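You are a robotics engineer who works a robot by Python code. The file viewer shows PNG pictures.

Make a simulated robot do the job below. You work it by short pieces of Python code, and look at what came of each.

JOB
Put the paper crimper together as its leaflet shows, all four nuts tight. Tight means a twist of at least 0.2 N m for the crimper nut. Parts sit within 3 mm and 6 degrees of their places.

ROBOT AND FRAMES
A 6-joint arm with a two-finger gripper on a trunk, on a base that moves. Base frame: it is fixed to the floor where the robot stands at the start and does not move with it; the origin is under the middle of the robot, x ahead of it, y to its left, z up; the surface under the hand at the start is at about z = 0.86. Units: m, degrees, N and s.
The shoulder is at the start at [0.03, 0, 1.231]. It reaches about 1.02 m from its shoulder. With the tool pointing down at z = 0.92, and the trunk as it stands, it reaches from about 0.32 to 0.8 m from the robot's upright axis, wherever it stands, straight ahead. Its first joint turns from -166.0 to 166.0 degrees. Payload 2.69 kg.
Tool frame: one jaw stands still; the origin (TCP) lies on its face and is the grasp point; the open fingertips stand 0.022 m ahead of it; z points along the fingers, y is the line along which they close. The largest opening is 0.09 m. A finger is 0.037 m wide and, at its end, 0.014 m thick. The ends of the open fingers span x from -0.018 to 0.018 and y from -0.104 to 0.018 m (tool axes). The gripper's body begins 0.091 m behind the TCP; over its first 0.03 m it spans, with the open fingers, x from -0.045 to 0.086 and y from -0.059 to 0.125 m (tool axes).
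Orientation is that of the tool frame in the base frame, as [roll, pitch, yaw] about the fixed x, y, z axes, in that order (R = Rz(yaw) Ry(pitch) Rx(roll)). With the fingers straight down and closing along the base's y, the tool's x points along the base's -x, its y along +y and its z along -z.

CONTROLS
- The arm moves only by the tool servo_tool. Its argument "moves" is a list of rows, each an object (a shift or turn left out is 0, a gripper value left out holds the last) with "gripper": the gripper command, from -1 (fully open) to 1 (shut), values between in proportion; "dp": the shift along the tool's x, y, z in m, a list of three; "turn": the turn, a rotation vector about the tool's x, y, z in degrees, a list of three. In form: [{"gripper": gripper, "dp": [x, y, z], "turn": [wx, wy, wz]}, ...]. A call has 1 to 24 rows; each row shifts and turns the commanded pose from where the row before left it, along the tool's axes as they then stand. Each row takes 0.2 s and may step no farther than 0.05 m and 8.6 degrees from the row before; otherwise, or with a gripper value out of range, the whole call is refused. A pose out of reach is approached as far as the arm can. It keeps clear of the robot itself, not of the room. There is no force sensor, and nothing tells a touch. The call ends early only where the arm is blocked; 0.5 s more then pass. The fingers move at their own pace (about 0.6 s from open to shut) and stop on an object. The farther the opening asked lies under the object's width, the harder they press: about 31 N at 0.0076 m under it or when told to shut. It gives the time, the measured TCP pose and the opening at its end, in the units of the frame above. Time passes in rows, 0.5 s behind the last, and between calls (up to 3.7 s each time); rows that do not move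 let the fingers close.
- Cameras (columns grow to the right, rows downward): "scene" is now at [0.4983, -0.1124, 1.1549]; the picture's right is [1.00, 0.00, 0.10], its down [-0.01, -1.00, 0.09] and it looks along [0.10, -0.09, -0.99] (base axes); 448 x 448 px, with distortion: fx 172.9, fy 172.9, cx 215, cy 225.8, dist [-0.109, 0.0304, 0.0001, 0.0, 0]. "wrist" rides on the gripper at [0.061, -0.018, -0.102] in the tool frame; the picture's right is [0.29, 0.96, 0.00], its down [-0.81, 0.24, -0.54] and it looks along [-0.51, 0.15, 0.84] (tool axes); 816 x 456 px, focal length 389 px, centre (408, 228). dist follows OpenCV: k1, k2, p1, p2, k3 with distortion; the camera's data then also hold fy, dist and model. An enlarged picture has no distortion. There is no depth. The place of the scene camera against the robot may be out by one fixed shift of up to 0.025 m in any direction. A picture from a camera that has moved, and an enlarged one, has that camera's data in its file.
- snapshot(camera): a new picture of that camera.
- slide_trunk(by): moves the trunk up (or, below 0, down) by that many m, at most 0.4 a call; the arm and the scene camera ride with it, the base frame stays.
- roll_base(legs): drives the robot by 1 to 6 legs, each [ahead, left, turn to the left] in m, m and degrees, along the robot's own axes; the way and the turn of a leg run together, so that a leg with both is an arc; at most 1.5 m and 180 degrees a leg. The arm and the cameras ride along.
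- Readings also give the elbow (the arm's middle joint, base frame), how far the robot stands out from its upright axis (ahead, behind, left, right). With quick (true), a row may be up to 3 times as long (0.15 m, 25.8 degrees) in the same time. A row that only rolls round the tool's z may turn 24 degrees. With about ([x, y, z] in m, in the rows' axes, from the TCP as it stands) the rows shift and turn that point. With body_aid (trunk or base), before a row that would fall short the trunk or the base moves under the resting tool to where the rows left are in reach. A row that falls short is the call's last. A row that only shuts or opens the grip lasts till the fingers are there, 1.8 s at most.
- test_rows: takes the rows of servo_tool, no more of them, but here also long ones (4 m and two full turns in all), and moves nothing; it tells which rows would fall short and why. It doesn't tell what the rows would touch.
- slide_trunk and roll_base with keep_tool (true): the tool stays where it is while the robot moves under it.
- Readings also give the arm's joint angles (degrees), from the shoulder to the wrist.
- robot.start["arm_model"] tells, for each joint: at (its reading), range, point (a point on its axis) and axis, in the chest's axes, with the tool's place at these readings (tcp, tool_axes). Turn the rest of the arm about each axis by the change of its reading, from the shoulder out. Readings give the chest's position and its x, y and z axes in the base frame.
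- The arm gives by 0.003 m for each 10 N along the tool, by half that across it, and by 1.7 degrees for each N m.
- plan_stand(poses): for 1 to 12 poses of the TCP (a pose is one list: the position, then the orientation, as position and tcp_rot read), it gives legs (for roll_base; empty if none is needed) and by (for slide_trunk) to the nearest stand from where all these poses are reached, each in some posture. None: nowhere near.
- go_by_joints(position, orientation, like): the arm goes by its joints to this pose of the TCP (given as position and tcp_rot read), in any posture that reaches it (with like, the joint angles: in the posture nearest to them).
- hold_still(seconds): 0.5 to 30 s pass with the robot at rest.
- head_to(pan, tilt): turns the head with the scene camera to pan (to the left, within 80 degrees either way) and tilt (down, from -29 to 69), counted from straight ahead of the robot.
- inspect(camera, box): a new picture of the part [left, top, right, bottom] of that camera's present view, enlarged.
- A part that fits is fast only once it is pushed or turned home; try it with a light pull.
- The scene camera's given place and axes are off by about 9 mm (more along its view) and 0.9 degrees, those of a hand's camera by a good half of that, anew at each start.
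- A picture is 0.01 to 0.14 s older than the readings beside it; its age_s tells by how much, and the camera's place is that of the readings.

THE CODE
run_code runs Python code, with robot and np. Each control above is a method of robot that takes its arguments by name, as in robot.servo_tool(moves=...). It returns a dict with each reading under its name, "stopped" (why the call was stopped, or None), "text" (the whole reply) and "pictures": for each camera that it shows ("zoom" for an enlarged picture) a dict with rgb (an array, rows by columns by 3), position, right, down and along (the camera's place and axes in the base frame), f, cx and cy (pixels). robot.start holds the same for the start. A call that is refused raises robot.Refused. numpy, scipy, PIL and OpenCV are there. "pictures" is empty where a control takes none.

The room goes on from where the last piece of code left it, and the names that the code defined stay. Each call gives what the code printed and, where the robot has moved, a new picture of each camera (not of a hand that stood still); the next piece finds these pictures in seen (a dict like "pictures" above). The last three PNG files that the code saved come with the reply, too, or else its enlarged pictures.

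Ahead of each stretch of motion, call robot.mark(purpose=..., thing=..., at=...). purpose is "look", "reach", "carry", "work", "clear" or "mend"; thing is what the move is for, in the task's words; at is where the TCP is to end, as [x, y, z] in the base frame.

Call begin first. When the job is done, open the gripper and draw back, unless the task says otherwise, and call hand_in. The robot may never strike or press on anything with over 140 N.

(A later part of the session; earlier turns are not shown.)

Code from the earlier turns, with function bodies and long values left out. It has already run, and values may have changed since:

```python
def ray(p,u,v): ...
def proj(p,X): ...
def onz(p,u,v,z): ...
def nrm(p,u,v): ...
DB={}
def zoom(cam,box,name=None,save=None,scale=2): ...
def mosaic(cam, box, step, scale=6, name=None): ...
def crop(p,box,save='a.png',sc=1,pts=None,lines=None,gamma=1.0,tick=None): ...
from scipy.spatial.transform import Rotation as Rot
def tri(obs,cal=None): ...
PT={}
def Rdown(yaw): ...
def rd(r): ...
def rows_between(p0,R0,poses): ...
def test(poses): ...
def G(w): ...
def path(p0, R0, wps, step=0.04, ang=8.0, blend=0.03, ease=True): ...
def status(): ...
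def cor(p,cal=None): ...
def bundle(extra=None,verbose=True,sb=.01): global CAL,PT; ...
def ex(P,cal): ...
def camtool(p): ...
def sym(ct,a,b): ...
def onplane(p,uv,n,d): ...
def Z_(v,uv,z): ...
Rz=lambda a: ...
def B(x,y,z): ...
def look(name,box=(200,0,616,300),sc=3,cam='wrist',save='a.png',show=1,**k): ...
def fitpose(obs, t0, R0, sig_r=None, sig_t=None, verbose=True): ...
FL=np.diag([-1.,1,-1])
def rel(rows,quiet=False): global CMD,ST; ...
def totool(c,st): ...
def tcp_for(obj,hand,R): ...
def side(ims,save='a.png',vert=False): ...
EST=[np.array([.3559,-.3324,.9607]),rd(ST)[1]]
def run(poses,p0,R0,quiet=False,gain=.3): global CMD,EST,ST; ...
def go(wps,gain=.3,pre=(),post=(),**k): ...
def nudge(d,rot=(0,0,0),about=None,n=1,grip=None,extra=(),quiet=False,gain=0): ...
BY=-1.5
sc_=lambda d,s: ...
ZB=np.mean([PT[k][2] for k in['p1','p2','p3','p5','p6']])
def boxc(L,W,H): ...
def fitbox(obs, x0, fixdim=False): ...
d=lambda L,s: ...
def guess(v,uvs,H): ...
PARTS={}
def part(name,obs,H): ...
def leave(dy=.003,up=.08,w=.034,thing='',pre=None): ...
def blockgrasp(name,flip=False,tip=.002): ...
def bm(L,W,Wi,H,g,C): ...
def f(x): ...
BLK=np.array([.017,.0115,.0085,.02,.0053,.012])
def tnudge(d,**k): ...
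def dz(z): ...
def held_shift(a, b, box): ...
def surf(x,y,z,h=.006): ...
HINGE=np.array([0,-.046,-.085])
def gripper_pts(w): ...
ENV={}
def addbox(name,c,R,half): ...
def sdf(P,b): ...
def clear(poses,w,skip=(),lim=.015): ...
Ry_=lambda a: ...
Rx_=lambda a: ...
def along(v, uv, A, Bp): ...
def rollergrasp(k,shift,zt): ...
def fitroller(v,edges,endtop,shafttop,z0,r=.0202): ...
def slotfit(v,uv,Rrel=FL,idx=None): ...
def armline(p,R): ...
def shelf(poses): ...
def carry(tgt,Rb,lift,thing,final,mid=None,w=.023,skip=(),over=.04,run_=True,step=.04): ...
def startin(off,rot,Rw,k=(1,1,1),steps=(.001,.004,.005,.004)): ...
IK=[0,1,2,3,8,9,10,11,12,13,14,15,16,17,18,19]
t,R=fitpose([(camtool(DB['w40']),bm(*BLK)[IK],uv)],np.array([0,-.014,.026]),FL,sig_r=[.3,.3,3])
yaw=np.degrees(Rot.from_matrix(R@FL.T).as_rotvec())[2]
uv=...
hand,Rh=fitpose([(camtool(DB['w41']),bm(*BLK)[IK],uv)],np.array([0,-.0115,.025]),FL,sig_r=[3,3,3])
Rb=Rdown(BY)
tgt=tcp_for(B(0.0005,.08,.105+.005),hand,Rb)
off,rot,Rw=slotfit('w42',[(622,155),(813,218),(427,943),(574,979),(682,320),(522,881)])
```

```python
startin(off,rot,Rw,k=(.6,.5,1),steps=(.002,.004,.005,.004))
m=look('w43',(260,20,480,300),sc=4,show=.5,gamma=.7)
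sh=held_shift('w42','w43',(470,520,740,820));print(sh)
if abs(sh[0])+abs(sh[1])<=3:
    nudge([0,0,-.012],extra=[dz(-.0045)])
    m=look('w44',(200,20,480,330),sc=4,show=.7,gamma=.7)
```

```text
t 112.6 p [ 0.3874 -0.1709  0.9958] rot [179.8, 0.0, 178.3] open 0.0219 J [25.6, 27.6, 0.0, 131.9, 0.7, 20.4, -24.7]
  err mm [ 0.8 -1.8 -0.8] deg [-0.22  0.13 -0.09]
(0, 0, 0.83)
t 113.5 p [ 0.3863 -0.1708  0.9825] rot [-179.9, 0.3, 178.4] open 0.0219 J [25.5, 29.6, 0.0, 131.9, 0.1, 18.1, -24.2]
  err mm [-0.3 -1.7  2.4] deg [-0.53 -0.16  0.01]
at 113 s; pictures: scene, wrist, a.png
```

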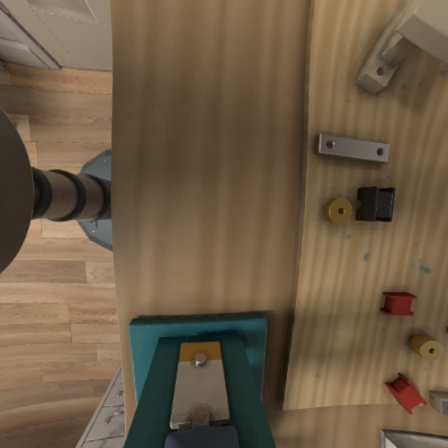

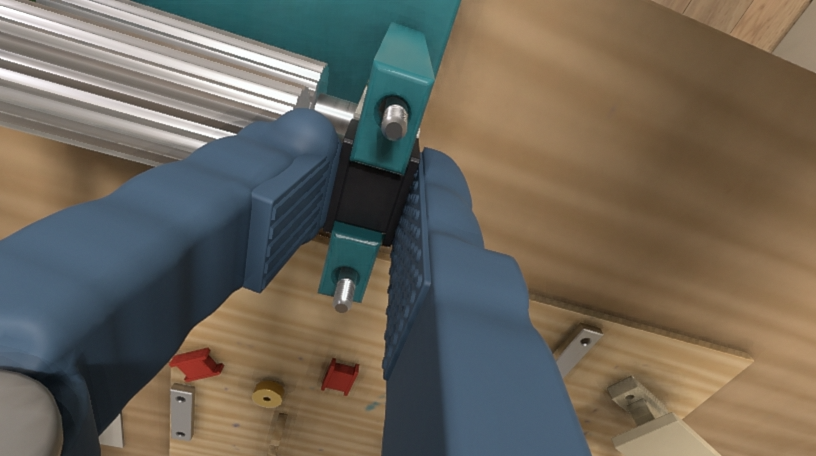

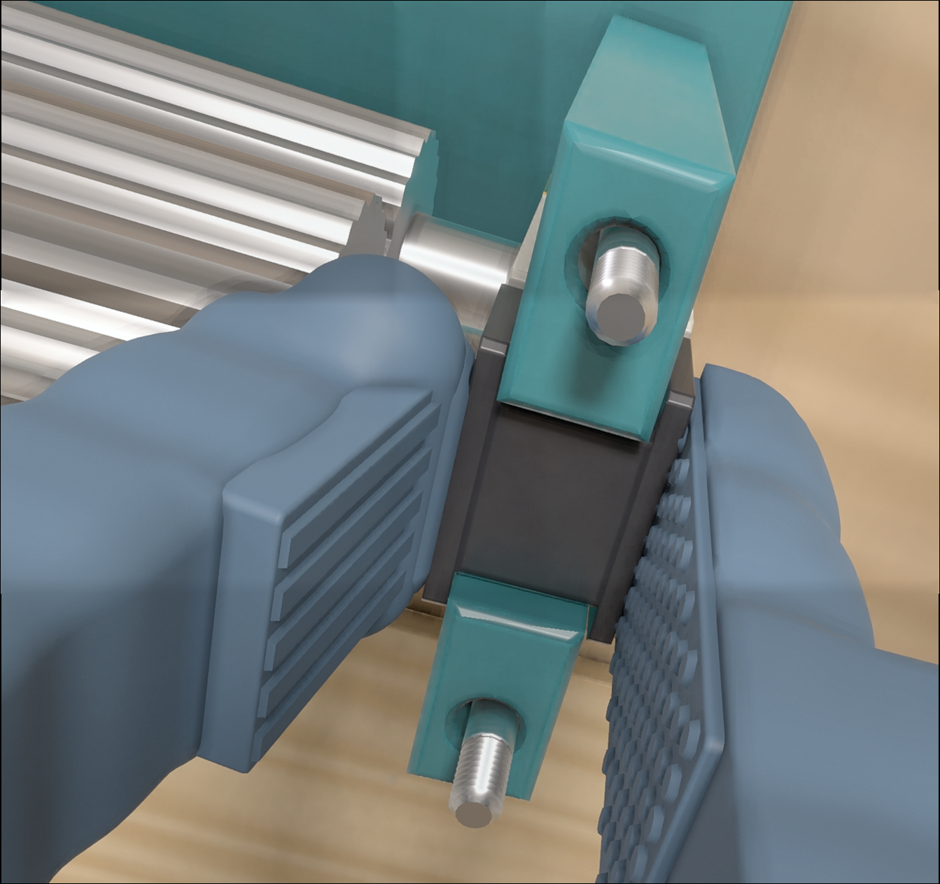

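```python
addbox('blackL',B(0,.08,.085),Rz(BY),[.017,.0115,.01])
g,Rg=blockgrasp('blackA',flip=False,tip=.004);ty=Rg[:,1]
p0,R0=EST;p1=p0+R0[:,1]*.002+[0,0,.055]
wps=[([.47,-.12,1.03],Rdown(-45),.032),(g+ty*.003+[0,0,.065],Rg),(g+ty*.003,Rg)]
ps=path(p1,R0,wps,blend=.04);c_=clear(ps,.032,lim=.012);print(g,len(ps),c_,shelf(ps))
robot.mark(purpose='clear',thing='black cap block',at=p1.tolist())
run([(p0+R0[:,1]*.0005,R0,G(.0265)),(p0+R0[:,1]*.002+[0,0,.003],R0),(p0+R0[:,1]*.002+[0,0,.02],R0),(p1,R0)],p0,R0,gain=0)
m=look('w45',(200,20,480,330),sc=4,show=.7,gamma=.7)
z=look('s45',(160,310,260,448),sc=6,cam='scene',save='b.png',gamma=.7)
```

```text
[ 0.5776 -0.0493  0.8966] 14 n1-moving 1.0@13; blackA-fixed 3.0@13; board-fixed 4.0@13; blackA-moving 6.0@13; bench-fixed 10.6@13 shelf 143@11
t 115.1 p [ 0.3869 -0.1687  1.0359] rot [179.6, 0.2, 178.4] open 0.0263 J [25.6, 22.0, 0.0, 131.6, 1.1, 26.3, -25.1]
  err mm [ 0.3 -1.6  0.7] deg [-0.02 -0.08  0.01]
at 115 s; pictures: scene, wrist, a.png, b.png
```

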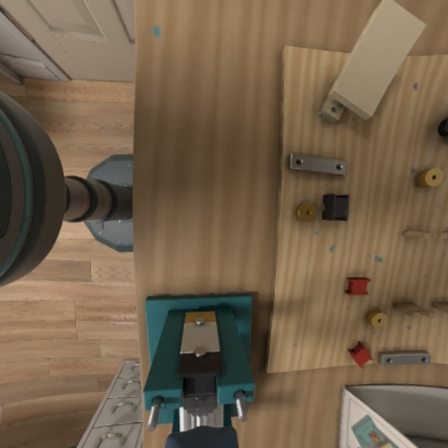

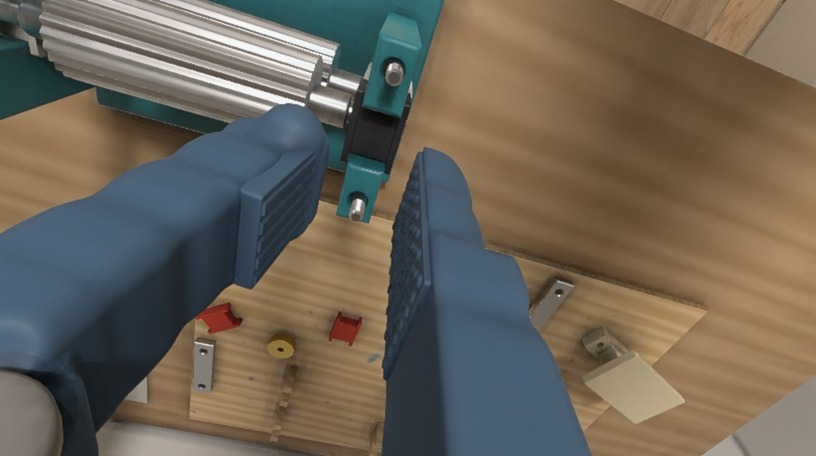

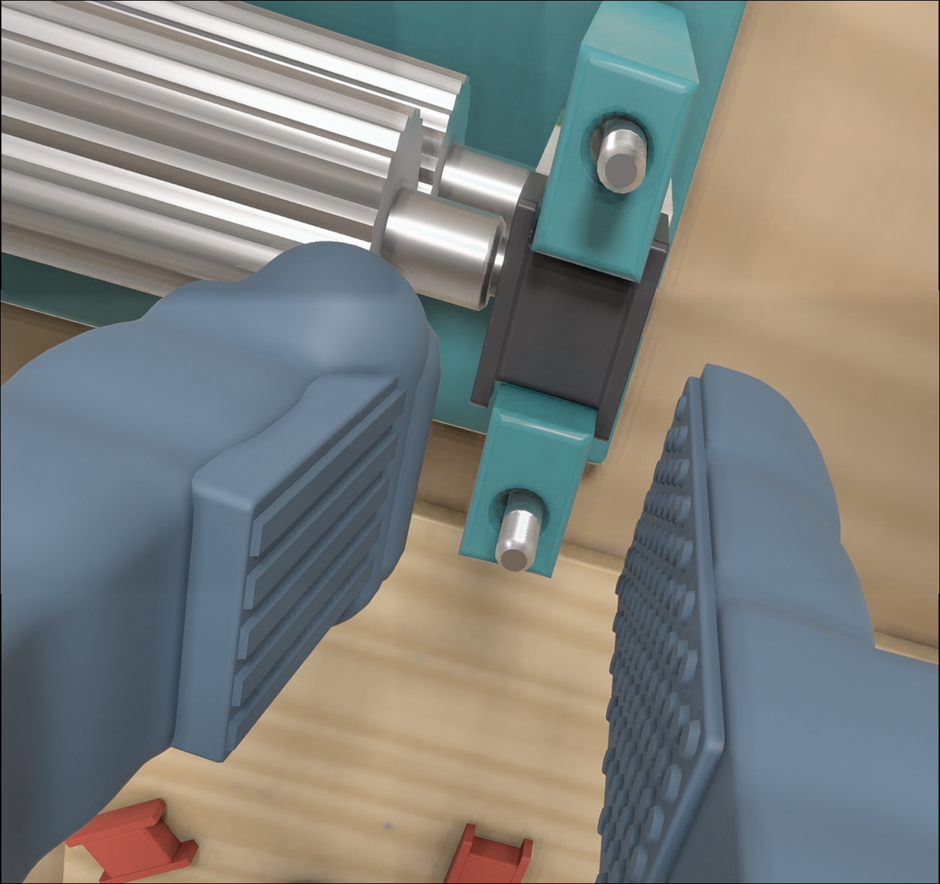

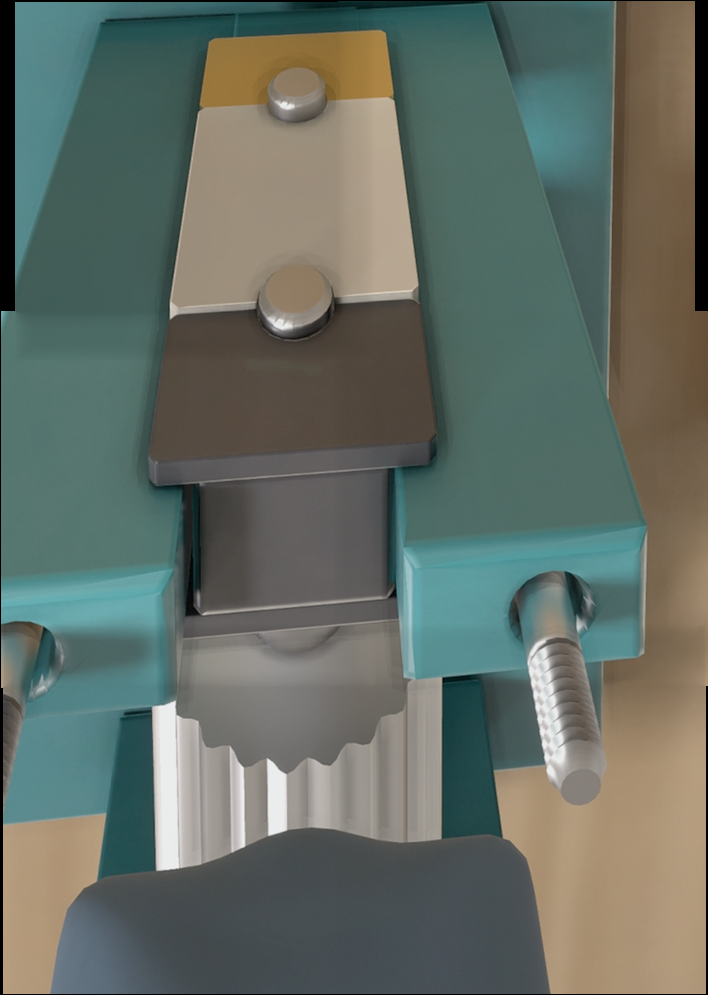

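```python
g=g+[0,0,.001];wps[0]=([.47,-.12,1.03],Rdown(-45),.031);wps[-1]=(g+ty*.003,Rg)
robot.mark(purpose='reach',thing='second black cap block',at=g.tolist())
go(wps,blend=.04)
m=look('w46',(260,60,480,300),sc=4,gamma=.6)
```

```text
t 118.6 p [ 0.5804 -0.0489  0.8963] rot [179.8, 0.2, 87.4] open 0.0316 J [5.1, 51.4, 0.0, 101.4, -0.1, 26.8, 87.6]
  err mm [-0.2  0.6 -1.3] deg [-0.21 -0.19 -0.05]
at 119 s; pictures: scene, wrist, a.png
```

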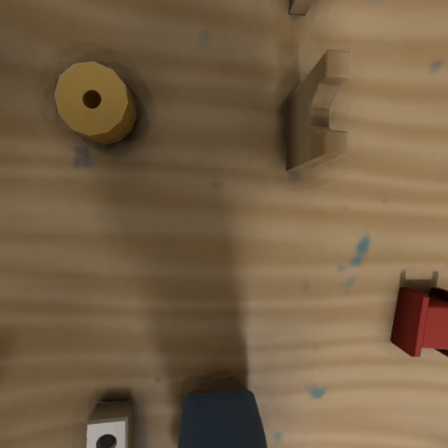

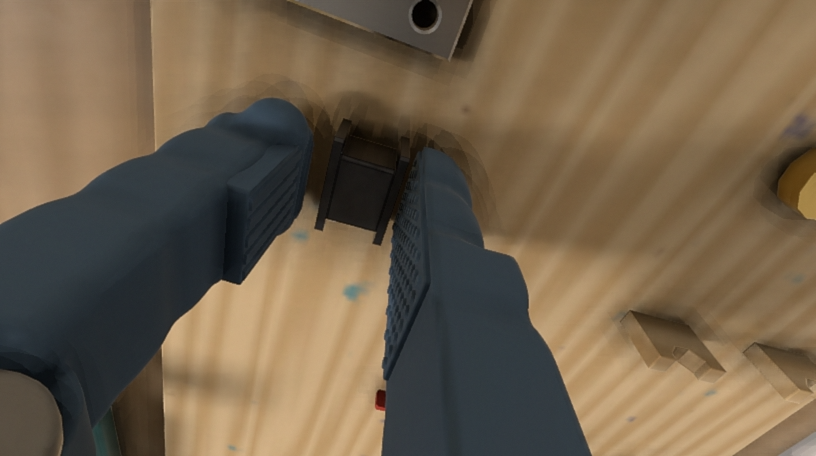

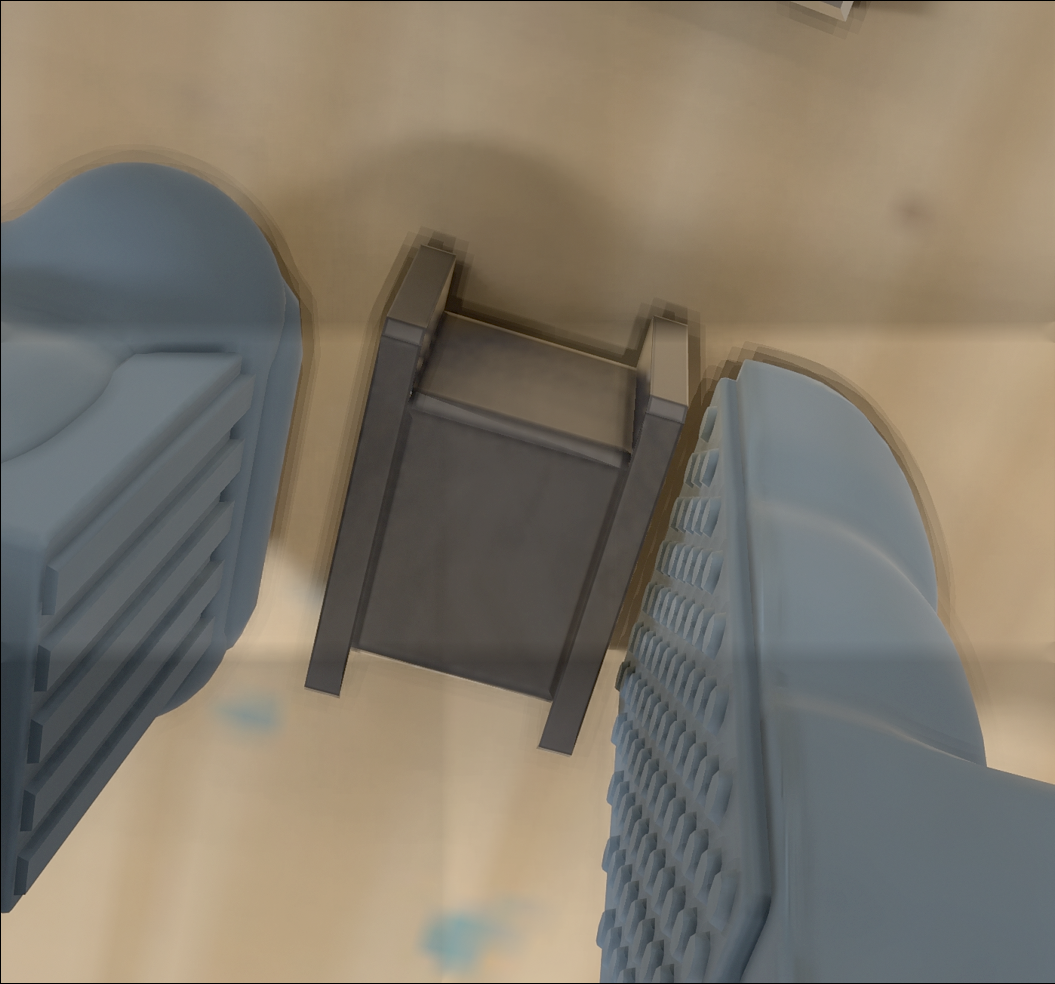

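```python
uv=np.array([(382,333),(419,343),(646,411),(684,422),(305,686),(340,695),(539,746),(572,754),(423,245),(688,323),(411,408),(625,468),(353,648),(553,700),(446,310),(638,369)],float)
t,R=fitpose([(camtool(DB['w46']),bm(*BLK)[IK],uv)],np.array([0,-.014,.026]),FL,sig_r=[.3,.3,3])
yaw=np.degrees(Rot.from_matrix(R@FL.T).as_rotvec())[2]
nudge(EST[1]@np.array([t[0],t[1]+.011,np.clip(t[2]-.0248,0,.002)]),(0,0,-yaw),grip=G(.0275),extra=[dz(0),([0,0,0],1)])
m=look('w47',(260,60,480,300),sc=4,gamma=.6)
```

```text
fit t [ -1.44 -13.52  27.21] rot [-0.12 -0.07  0.29] res [ 0.  0.  4.  2. -1. -1. -1. -0.  1.  1.  1.  1. -1.  0. -0.  1.  0. -1. -0.  1. -3. -2.  1.  1. -0. -1. -0. -1. -1.  0. -0. -2. -1. -0.  0.]
t 119.5 p [ 0.5774 -0.0512  0.896 ] rot [180.0, 0.1, 87.4] open 0.022 J [5.3, 51.6, 0.0, 101.6, -0.1, 26.6, 87.4]
  err mm [-0.6 -0.6  0.8] deg [-0.04  0.06  0.26]
at 120 s; pictures: scene, wrist, a.png
```

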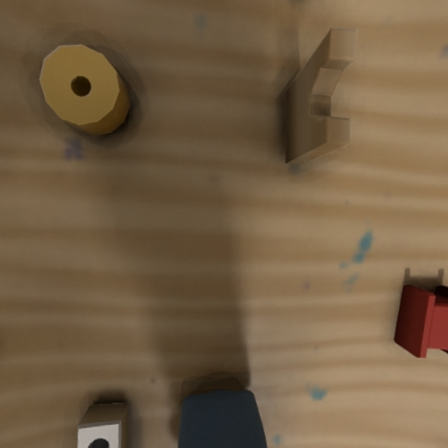

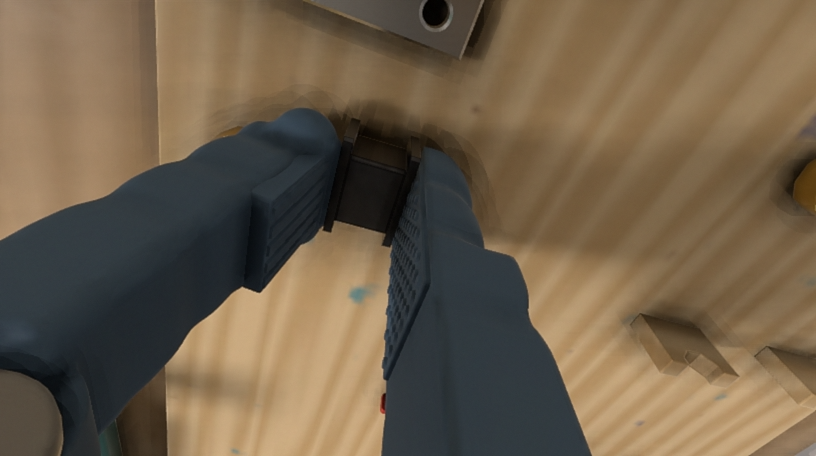

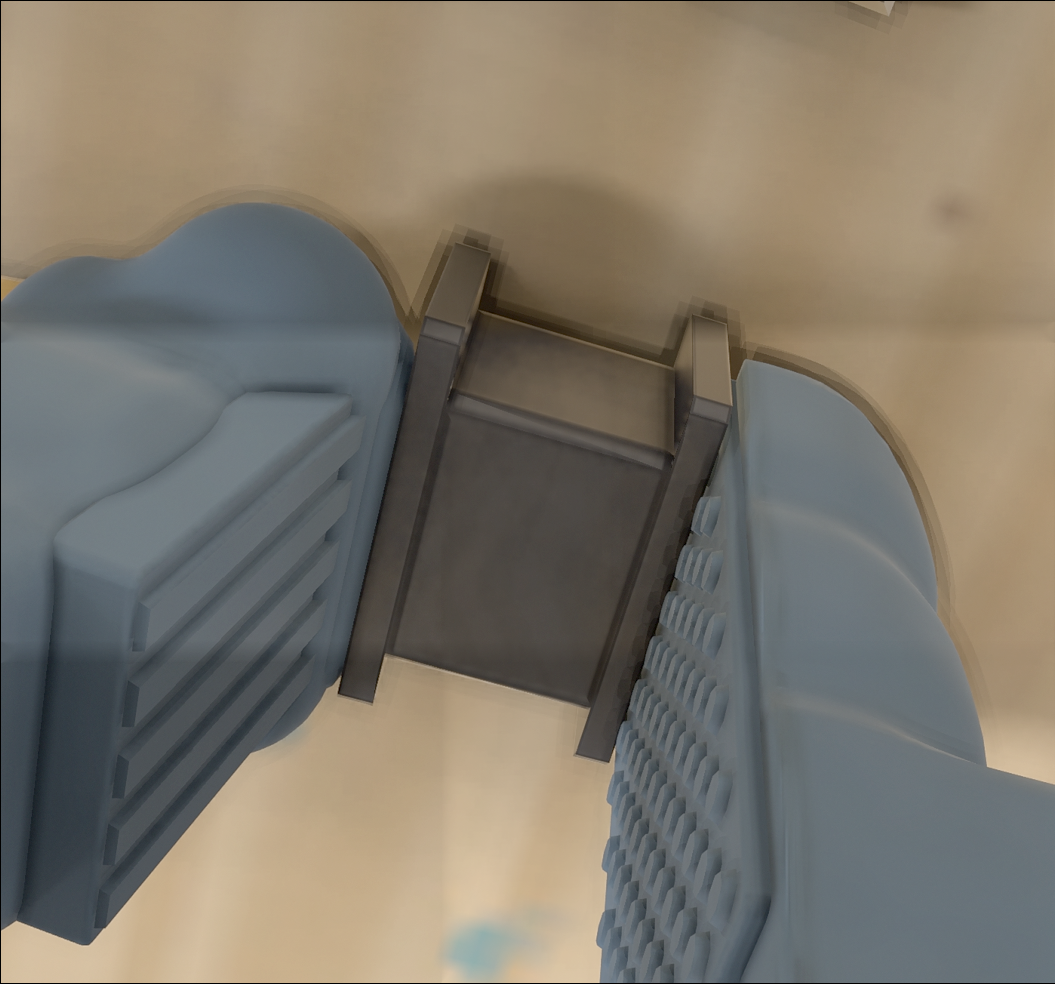

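```python
uv=np.array([(422,335),(459,345),(691,414),(728,424),(338,693),(373,702),(576,753),(610,762),(457,242),(727,323),(451,409),(669,472),(385,654),(589,707),(481,310),(675,367)],float)
hand,Rh=fitpose([(camtool(DB['w47']),bm(*BLK)[IK],uv)],np.array([0,-.0115,.025]),FL,sig_r=[3,3,3])
ENV.pop('blackA')
Rb=Rdown(BY-180);tgt=tcp_for(B(0.0005,-.08,.105+.005),hand,Rb)
carry(tgt,Rb,.09,'second black cap block',.031,mid=[([.48,-.2,1.045],Rdown(-140))],over=.04)
m=look('w48',(260,20,480,300),sc=4,gamma=.7)
```

```text
fit t [  0.41 -10.7   24.8 ] rot [0.16 0.2  0.38] res [-0. -1.  4.  1. -2. -1.  0.  0.  0.  1.  2.  1. -2.  1. -1.  1.  1. -1. -0.  0. -4. -0.  0.  1.  2. -1.  1. -1. -1. -1. -0.  0.  0.  0.  0.]
clear: frameR-fixed 8.3@15 shelf 133@2
t 123.2 p [ 0.3782 -0.3509  1.0111] rot [-179.9, -0.3, -1.3] open 0.022 J [45.4, 33.7, 0.0, 114.1, 0.5, 31.8, 135.4]
  err mm [-0.8 -0.1  0.3] deg [ 0.09 -0.3   0.2 ]
at 123 s; pictures: scene, wrist, a.png
```

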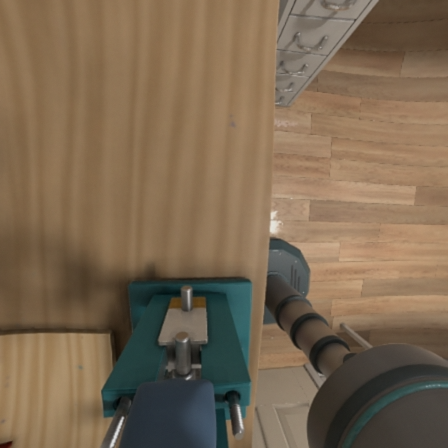

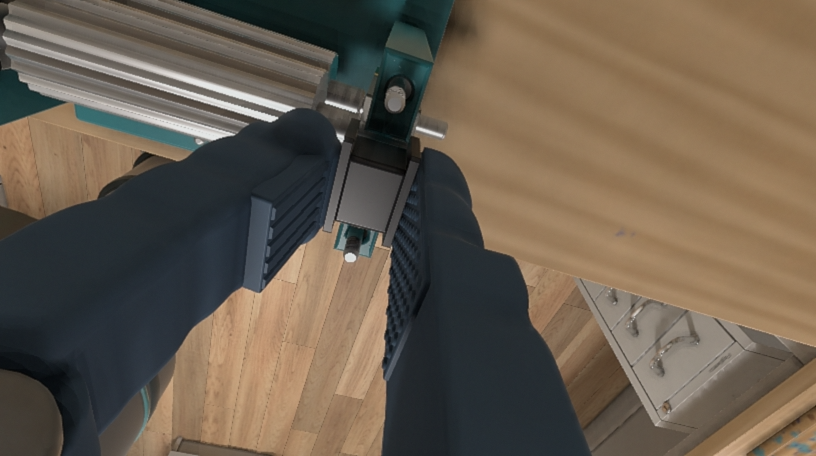

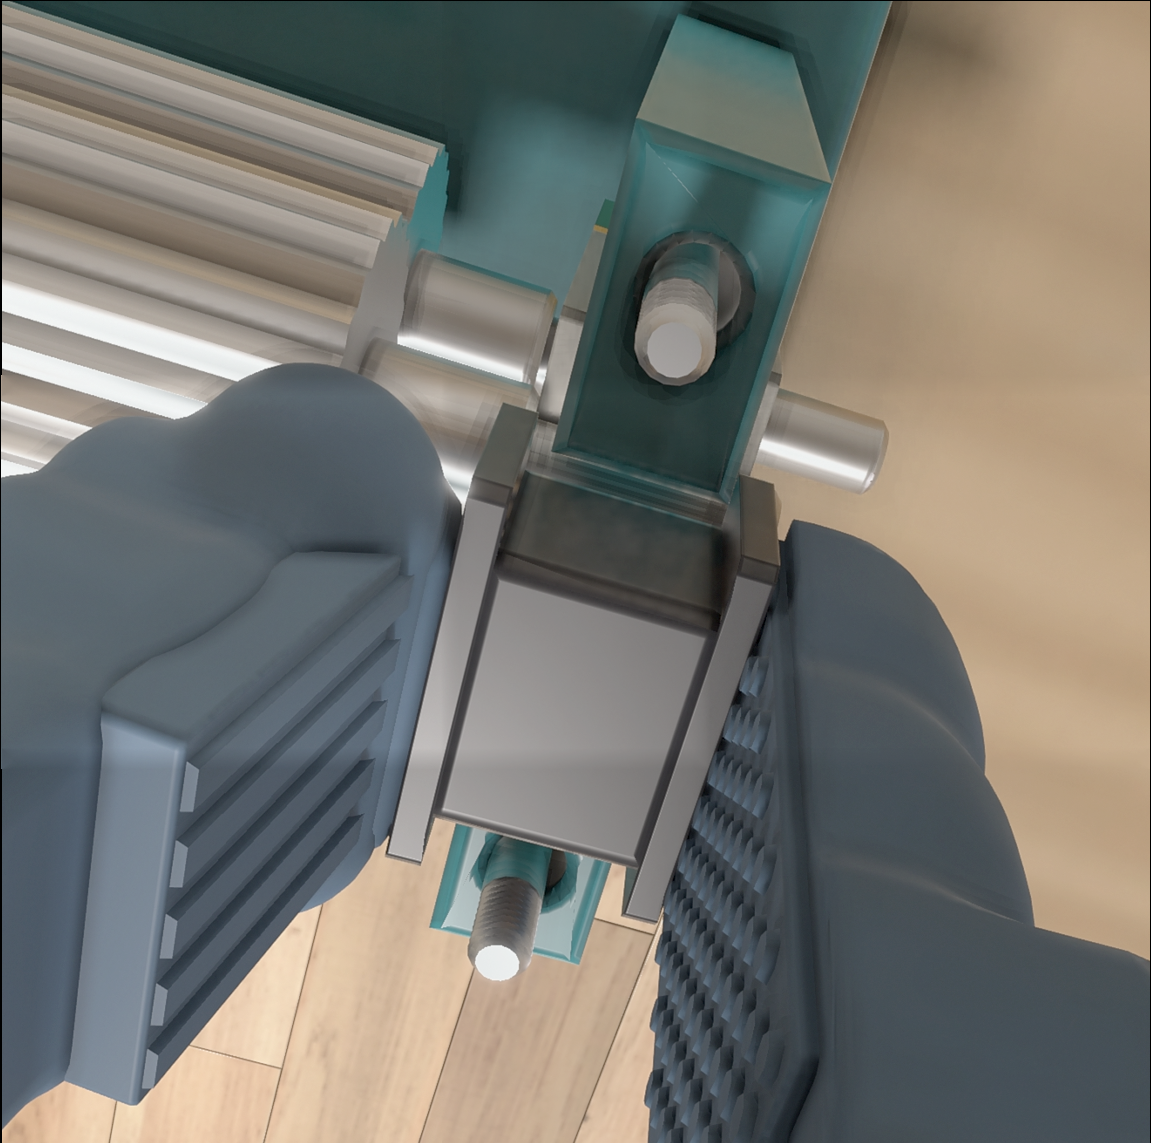

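```python
off,rot,Rw=slotfit('w48',[(636,119),(832,182),(429,927),(580,964),(695,291),(526,862)])
if np.abs(off[:2]).max()<.004 and -.007<off[2]<-.001:
    startin(off,rot,Rw,k=(.6,.5,1),steps=(.001,.004,.005,.004))
    m=look('w49',(260,20,480,300),sc=4,show=.5,gamma=.7)
    sh=held_shift('w48','w49',(430,600,720,880));print(sh)
    if abs(sh[0])+abs(sh[1])<=3:
        rem=-off[2]+.030-.014-.003
        nudge([0,0,-(rem-.004)],extra=[dz(-.004)])
        m=look('w50',(200,20,480,330),sc=4,show=.7,gamma=.7)
```

```text
fit t [ 0.43 -9.9  27.7 ] rot [0.03 0.14 0.37] res [ 2. -1. -2.  1.  2. -0. -4. -1. -0. -1.  2.  2.  0.  1.  0.]
offset [-0.02  0.81 -2.9 ] rot [ 0.13 -0.06  0.01]
t 124.7 p [ 0.3794 -0.354   0.9964] rot [-179.9, -0.3, -1.3] open 0.022 J [45.5, 35.5, 0.0, 113.9, 0.6, 30.3, 135.3]
  err mm [ 0.6 -2.4 -0.5] deg [ 0.14 -0.24  0.13]
(0, 0, 0.88)
t 125.5 p [ 0.3793 -0.353   0.982 ] rot [-179.7, -0.3, -1.2] open 0.022 J [45.6, 37.2, 0.0, 113.8, 1.0, 28.8, 134.8]
  err mm [ 0.5 -1.4  1. ] deg [ 0.34 -0.25  0.23]
at 126 s; pictures: scene, wrist, a.png
```

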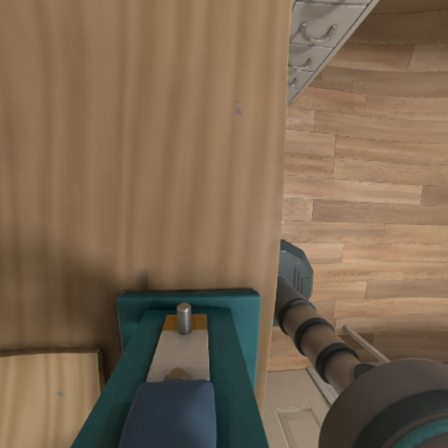

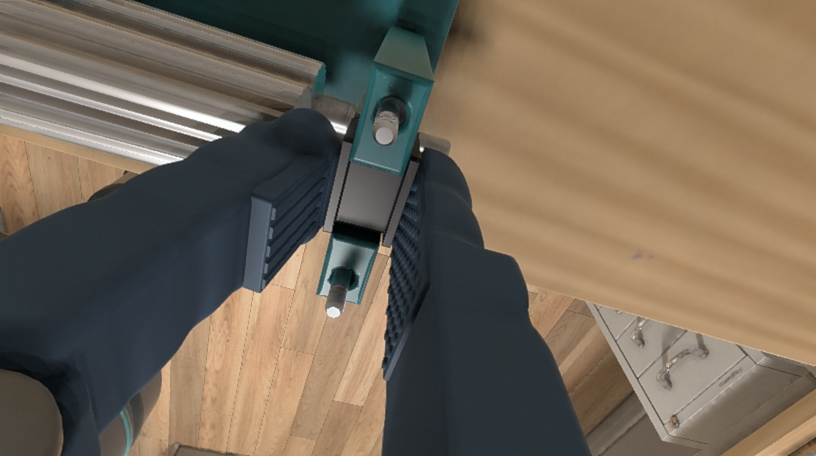

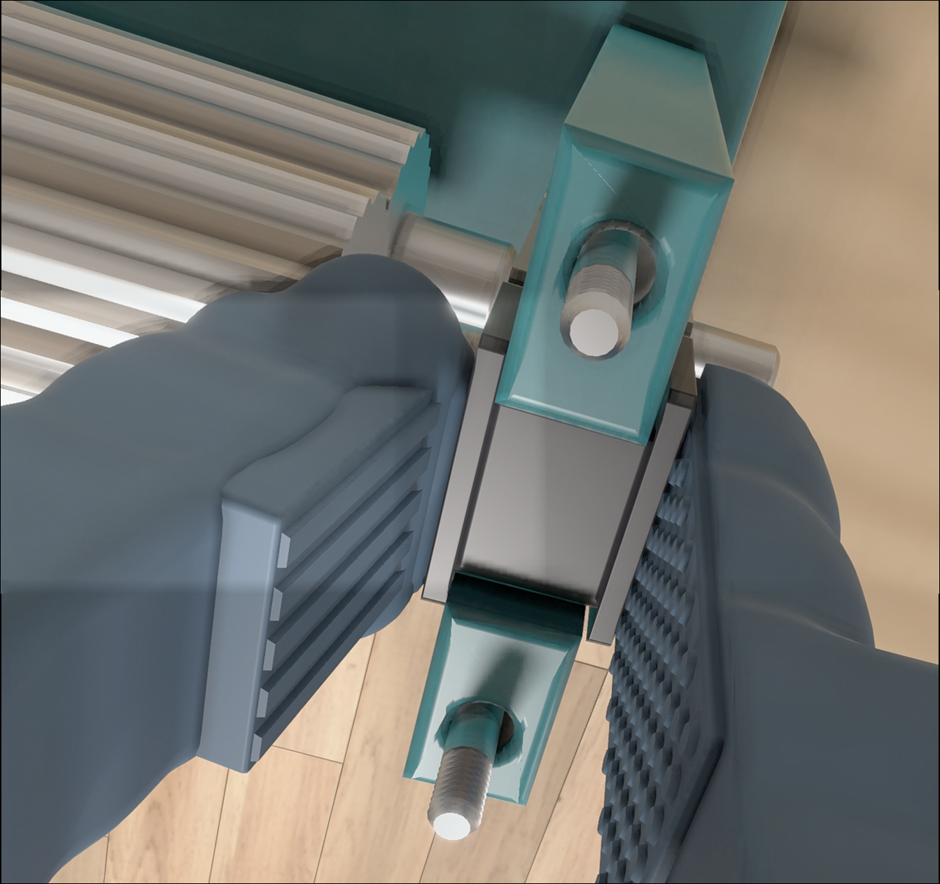

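```python
addbox('blackR',B(0,-.08,.085),Rz(BY),[.017,.0115,.01])
c18=cor('s18');print('s18 check',onz(c18,544/.8,590/.8,ZB)-PT['p5'],onz(c18,249/.8,645/.8,.8786)-PT['sBn'],onz(c18,969/.8,552/.8,.8826)-PT['n2'])
def gripper_pts(w):
    th=np.arcsin(np.clip((.046-w)/.097,-1,1))
    def rounded(t,L0,L1,sg):
        out=[]
        for xx in np.linspace(-.0185,.0185,13):
            for a in np.linspace(0,np.pi/2,7): out.append([xx,sg*(.002+(t-.002)*np.sin(a)),L1-.011*(1-np.cos(a))])
            for zz in np.arange(L0,L1-.001,.003):
                out.append([xx,0,zz])
                if zz<L1-.011: out.append([xx,sg*t,zz])
        return np.array(out)
    mv=np.r_[rounded(.016,.06,.097,-1),surf((-.021,.021),(-.024,0),(0,.06))]@Rot.from_euler('x',-th).as_matrix().T+HINGE
    a=np.linspace(0,2*np.pi,40);cyl=np.array([[.06*np.cos(t),.06*np.sin(t),z] for t in a for z in np.arange(-.3,-.12,.01)])
    return dict(fixed=np.r_[rounded(.018,-.01,.0225,1),surf((-.024,.024),(0,.032),(-.091,-.01))],moving=mv,
      body=surf((-.048,.048),(-.06,.125),(-.2,-.091),.008),cam=surf((.04,.086),(-.059,.02),(-.14,-.091)),wrist=cyl)
def Rlean(yaw,th): return Rdown(yaw)@Rx_(-th)
R=Rlean(0,17);print('tool z',R[:,2],'tool y',R[:,1])
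def leangrasp(c,yaw,th,half,H,tipclr):
    # the part's top edge touches the fixed pad; the fixed tip is tipclr over the board
    t=np.radians(th);dF=.0225*np.cos(t)-.002*np.sin(t);z=ZB+tipclr+dF;h=(dF+tipclr-H)*np.tan(t)
    return np.array([c[0],c[1],z])+Rz(yaw)@[0,half-h,0],Rlean(yaw,th)
x=PARTS['redB'];g,Rg=leangrasp(x,x[2],17,.0115,.01,.003);hy=Rz(x[2])[:,1]
p0,R0=EST;p1=p0+R0[:,1]*.002+[0,0,.055]
wps=[([.48,-.3,1.03],Rlean(-120,8),.031),(g+hy*.003+[0,0,.06],Rg),(g+hy*.003,Rg)]
ps=path(p1,R0,wps,blend=.04);print(g,len(ps),clear(ps,.031,lim=.02),shelf(ps));print(test([(p1,R0)]+wps))
Rb=Rlean(BY,17);print(test([(p1,R0)]+wps+[(g+[0,0,.1],Rg),(B(0,-.072,.16),Rb),(B(0,-.072,.115),Rb),(B(0,.088,.16),Rb),(B(0,.088,.115),Rb)]))
```

```text
s18 check [-0.0005 -0.0007 -0.    ] [-0.0006 -0.0006 -0.    ] [-0.0001 -0.0007 -0.0003]
tool z [ 0.      0.2924 -0.9563] tool y [0.     0.9563 0.2924]
[ 0.638  -0.2764  0.8945] 19 board-moving 1.9@18; redB-fixed 2.9@18; board-fixed 3.0@18; redB-moving 5.2@18; sB-fixed 6.4@18; bench-moving 8.5@18; bench-fixed 9.6@18; rodRF-fixed 12.7@3; n2-fixed 16.1@18 shelf 149@16
every row is in reach
every row is in reach
at 126 s; pictures: scene, wrist
```

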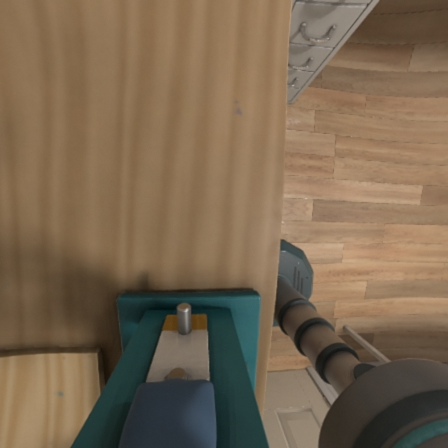

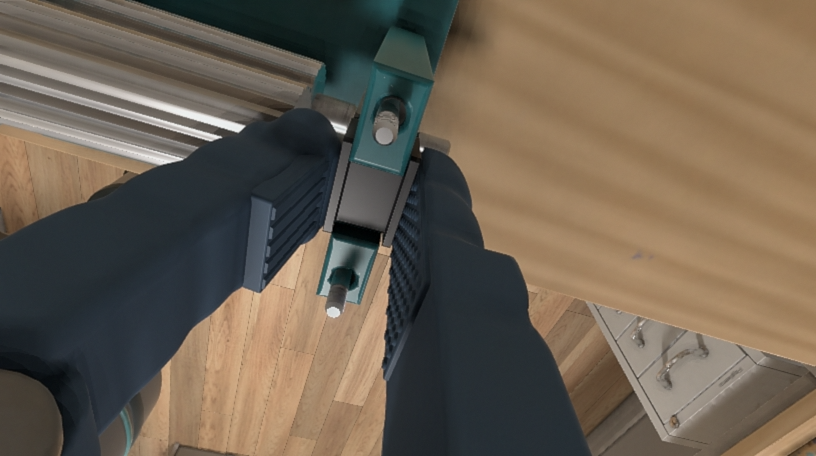

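```python
robot.mark(purpose='clear',thing='second black cap block',at=p1.tolist())
run([(p0+R0[:,1]*.0005,R0,G(.0265)),(p0+R0[:,1]*.002+[0,0,.003],R0),(p0+R0[:,1]*.002+[0,0,.02],R0),(p1,R0)],p0,R0,gain=0)
z=look('s51',(130,280,240,400),sc=6,cam='scene',save='b.png',gamma=.7)
robot.mark(purpose='reach',thing='red pad',at=g.tolist())
go(wps,blend=.04)
m=look('w52',(260,60,480,300),sc=4,gamma=.7)
```

```text
t 127.0 p [ 0.3796 -0.3557  1.0367] rot [179.8, -0.3, -1.2] open 0.026 J [45.6, 31.1, 0.0, 113.3, 0.2, 35.1, 135.5]
  err mm [ 0.9 -2.1  0.7] deg [-0.16 -0.24  0.23]
t 131.3 p [ 0.6407 -0.2771  0.8964] rot [163.1, 0.1, 123.6] open 0.0307 J [29.7, 60.2, 0.0, 81.9, 28.4, 33.2, 3.3]
  err mm [ 0.2 -2.4  1.9] deg [-0.14  0.03 -0.41]
at 131 s; pictures: scene, wrist, b.png, a.png
```

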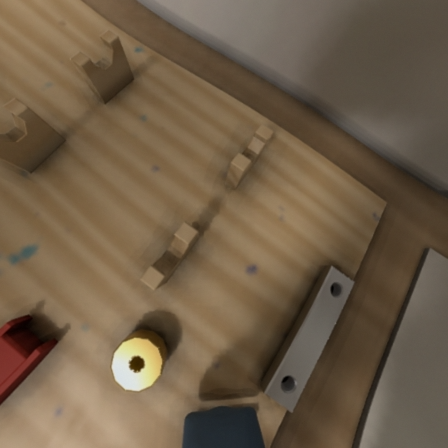

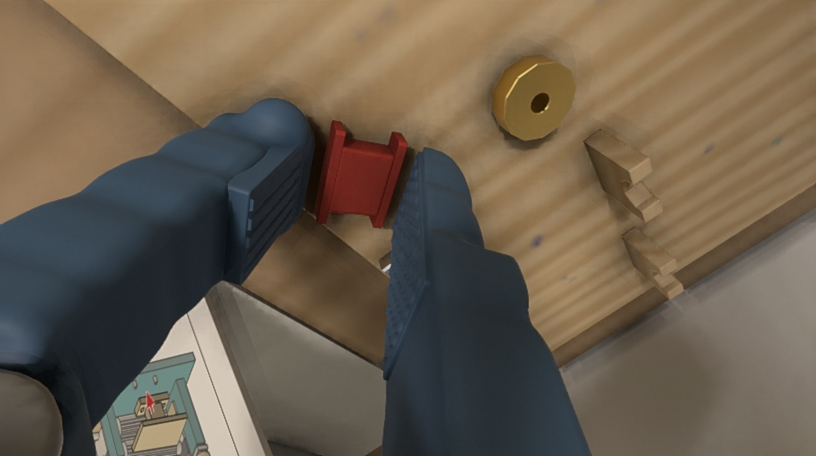

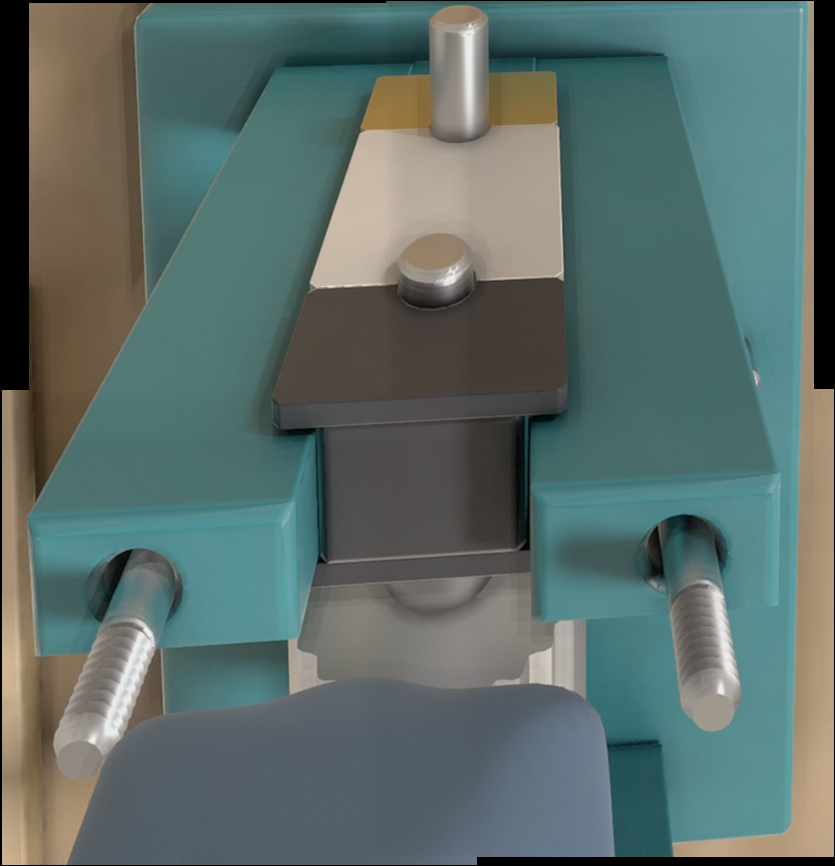

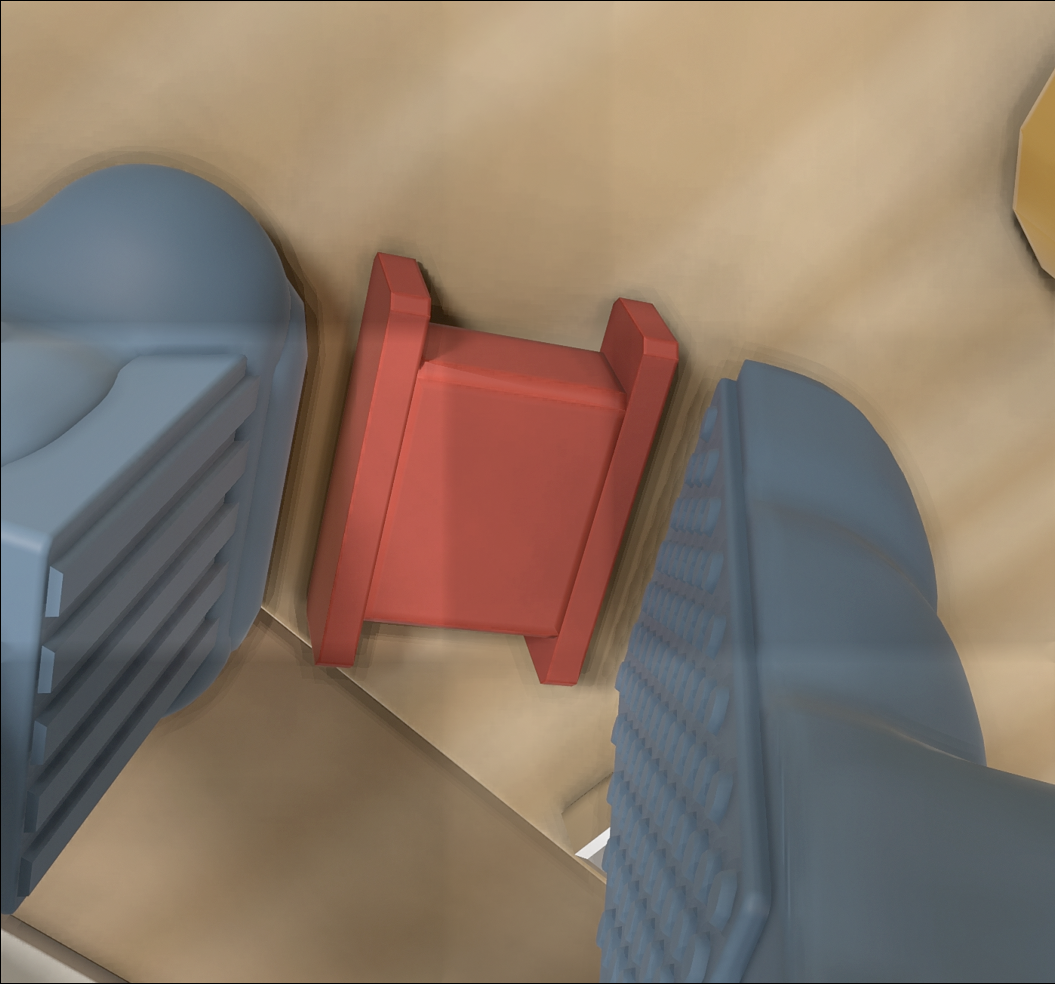

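```python
uv=np.array([(389,309),(428,316),(640,354),(676,362),(315,662),(352,664),(541,682),(576,684),(378,253),(652,303),(418,379),(622,412),(364,618),(557,634)],float)
Rrel=Rx_(17)@FL
IR=IK[:14]
for H in(.008,.009,.01,.011):
    RD=BLK.copy();RD[3]=H;print(H,end=' ')
    t,R=fitpose([(camtool(DB['w52']),bm(*RD)[IR],uv)],np.array([0,-.018,.02]),Rrel,sig_r=[.2,.2,.5])
    print('   level axes',np.round(R.T@t*1e3,2))
ct=camtool(DB['w52']);print('nut2',np.round(R.T@onplane(camtool(seen['wrist']),(540.5,102.5),R[:,2],R[:,2]@t+.012)*1e3,1),np.round(Rz(x[2]).T@(PT['n2']-EST[0])*1e3,1))
```

```text
0.008 fit t [ -0.22 -16.34  20.48] rot [ 0.05  0.11 -0.28] res [-0.  0.  1.  0.  0. -1. -1. -3.  1.  1. -0.  2.  1. -1. -2. -0.  1.  8.  4.  9. -3. -2.  1. -2. -1. -1. -1.  1.  0.  1. -1.]
   level axes [  0.18  -9.62 -24.37]
0.009 fit t [ -0.24 -16.61  21.47] rot [-0.    0.13 -0.22] res [ 0.  0.  1.  0.  1. -1. -0. -3.  1.  0. -0.  1.  1. -1. -2. -0.  0.  3.  1.  4. -2. -2.  2. -2. -1. -1. -1.  1. -0.  1. -1.]
   level axes [  0.22  -9.61 -25.38]
0.01 fit t [ -0.4  -16.84  22.68] rot [-0.12  0.08 -0.18] res [ 1.  1.  2.  1.  1.  0. -0. -2.  2.  0.  0.  1.  1. -0. -2.  0. -0. -1. -2.  1. -2. -1.  2. -1. -1. -1. -1.  2. -1.  1. -1.]
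   level axes [  0.38  -9.53 -26.6 ]
0.011 fit t [ -0.61 -17.09  23.97] rot [-0.24 -0.03 -0.13] res [ 2.  2.  2.  2.  1.  1. -1. -1.  2.  0.  1.  1.  1. -0. -3.  1. -1. -5. -5. -3. -1. -1.  1. -0. -1. -1. -1.  2. -2. -0. -0.]
   level axes [  0.56  -9.45 -27.88]
nut2 [-39.   41.8 -15.9] [-40.1  39.9 -12.2]
at 131 s; pictures: none, as the robot has not moved
```

```python
RD=BLK.copy();RD[3]=.0097
Rw=EST[1]@R
nudge(Rw@np.array([0,-.0021,-.0042]),(0,0,.2),grip=G(.0275),extra=[dz(0),([0,0,0],1)])
m=look('w53',(260,60,480,300),sc=4,gamma=.7)
```

```text
t 132.2 p [ 0.6397 -0.2773  0.8936] rot [163.0, 0.0, 124.3] open 0.0208 J [29.9, 60.6, 0.0, 81.8, 28.7, 33.3, 2.2]
  err mm [ 0.9 -0.7  2.7] deg [ 0.04 -0.01  0.21]
at 132 s; pictures: scene, wrist, a.png
```

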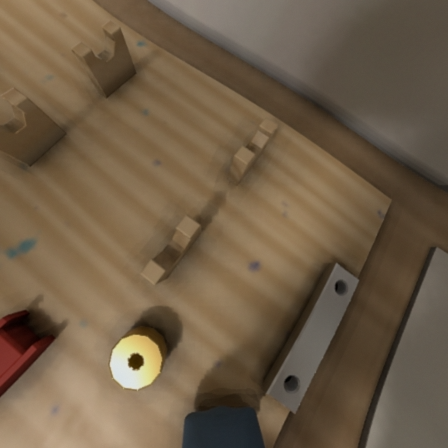

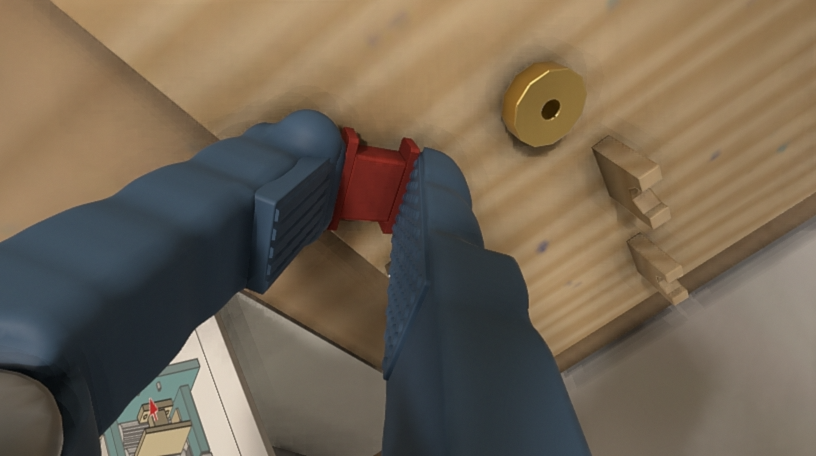

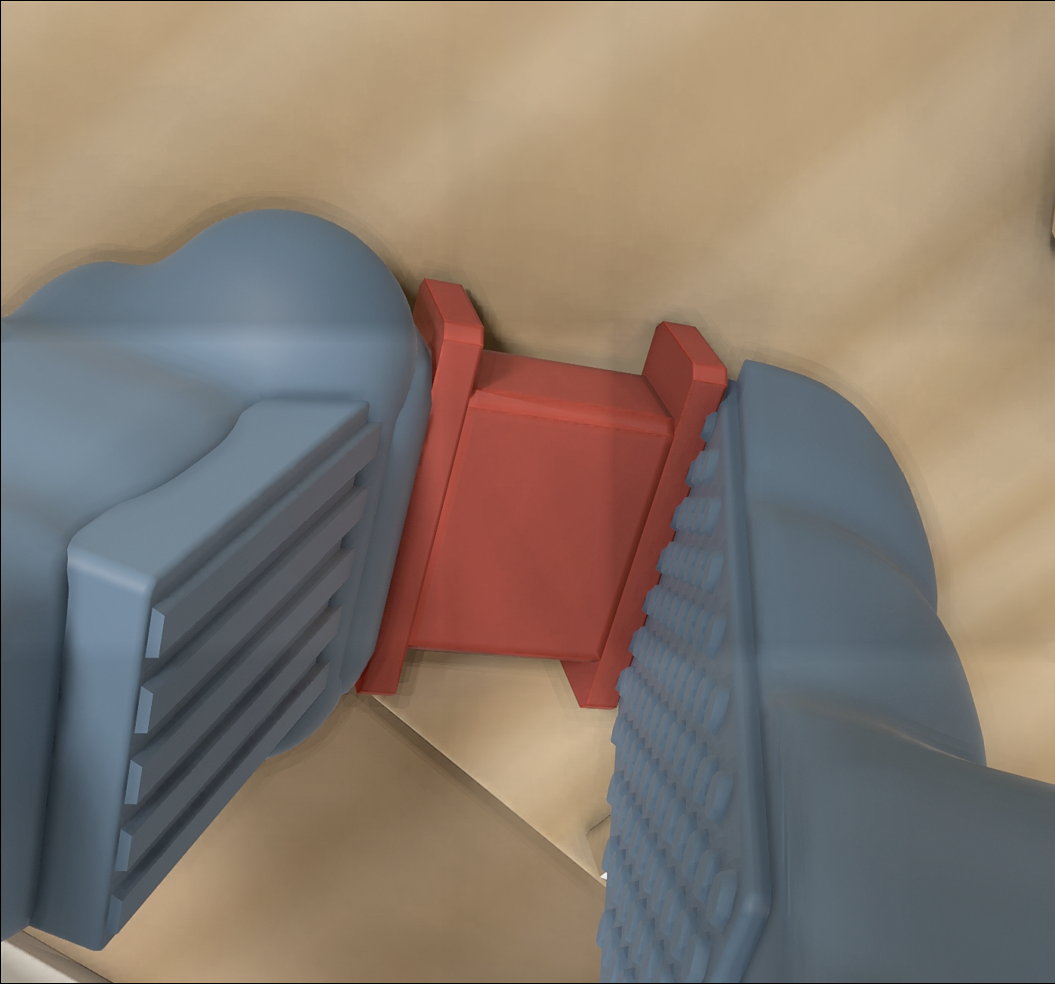

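```python
uv=np.array([(442,339),(482,346),(689,378),(725,385),(360,692),(396,693),(581,707),(426,279),(695,326),(469,406),(671,434),(408,645),(599,660)],float)
IR2=[0,1,2,3,8,9,10,12,13,14,15,16,17]
hand,Rh=fitpose([(camtool(DB['w53']),bm(*RD)[IR2],uv)],np.array([0,-.013,.019]),Rrel,sig_r=[3,3,3])
print('level',np.round(Rh.T@hand*1e3,2))
ENV.pop('redB')
Rb=Rz(BY)@Rh.T;tgt=tcp_for(B(0.0005,-.0808,.105+.005),hand,Rb)
carry(tgt,Rb,.09,'red pad',.014,mid=[([.48,-.32,1.04],Rlean(-20,17))],over=.035,w=.021,skip=('sB',))
m=look('w54',(260,20,480,300),sc=4,gamma=.7)
```

```text
fit t [ -0.48 -12.92  20.09] rot [ 1.85 -0.08  0.1 ] res [ 1. -0.  0. -1.  1.  1. -0. -1.  0. -1. -0.  1.  2. -1. -2.  0. -1.  1. -2. -0.  1.  2. -0. -0. -1. -0.  1. -0.  0.]
level [  0.47  -5.74 -23.19]
clear: rodRN-fixed 9.3@11; rodRF-fixed 9.3@11; frameR-fixed 9.7@11 shelf 136@2
t 135.1 p [ 0.3806 -0.3356  1.0085] rot [161.1, -0.1, 178.5] open 0.0208 J [49.9, 39.5, 0.0, 105.3, 16.1, 50.6, -60.4]
  err mm [ 1.2 -0.5 -0.7] deg [ 0.06  0.05 -0.12]
at 135 s; pictures: scene, wrist, a.png
```

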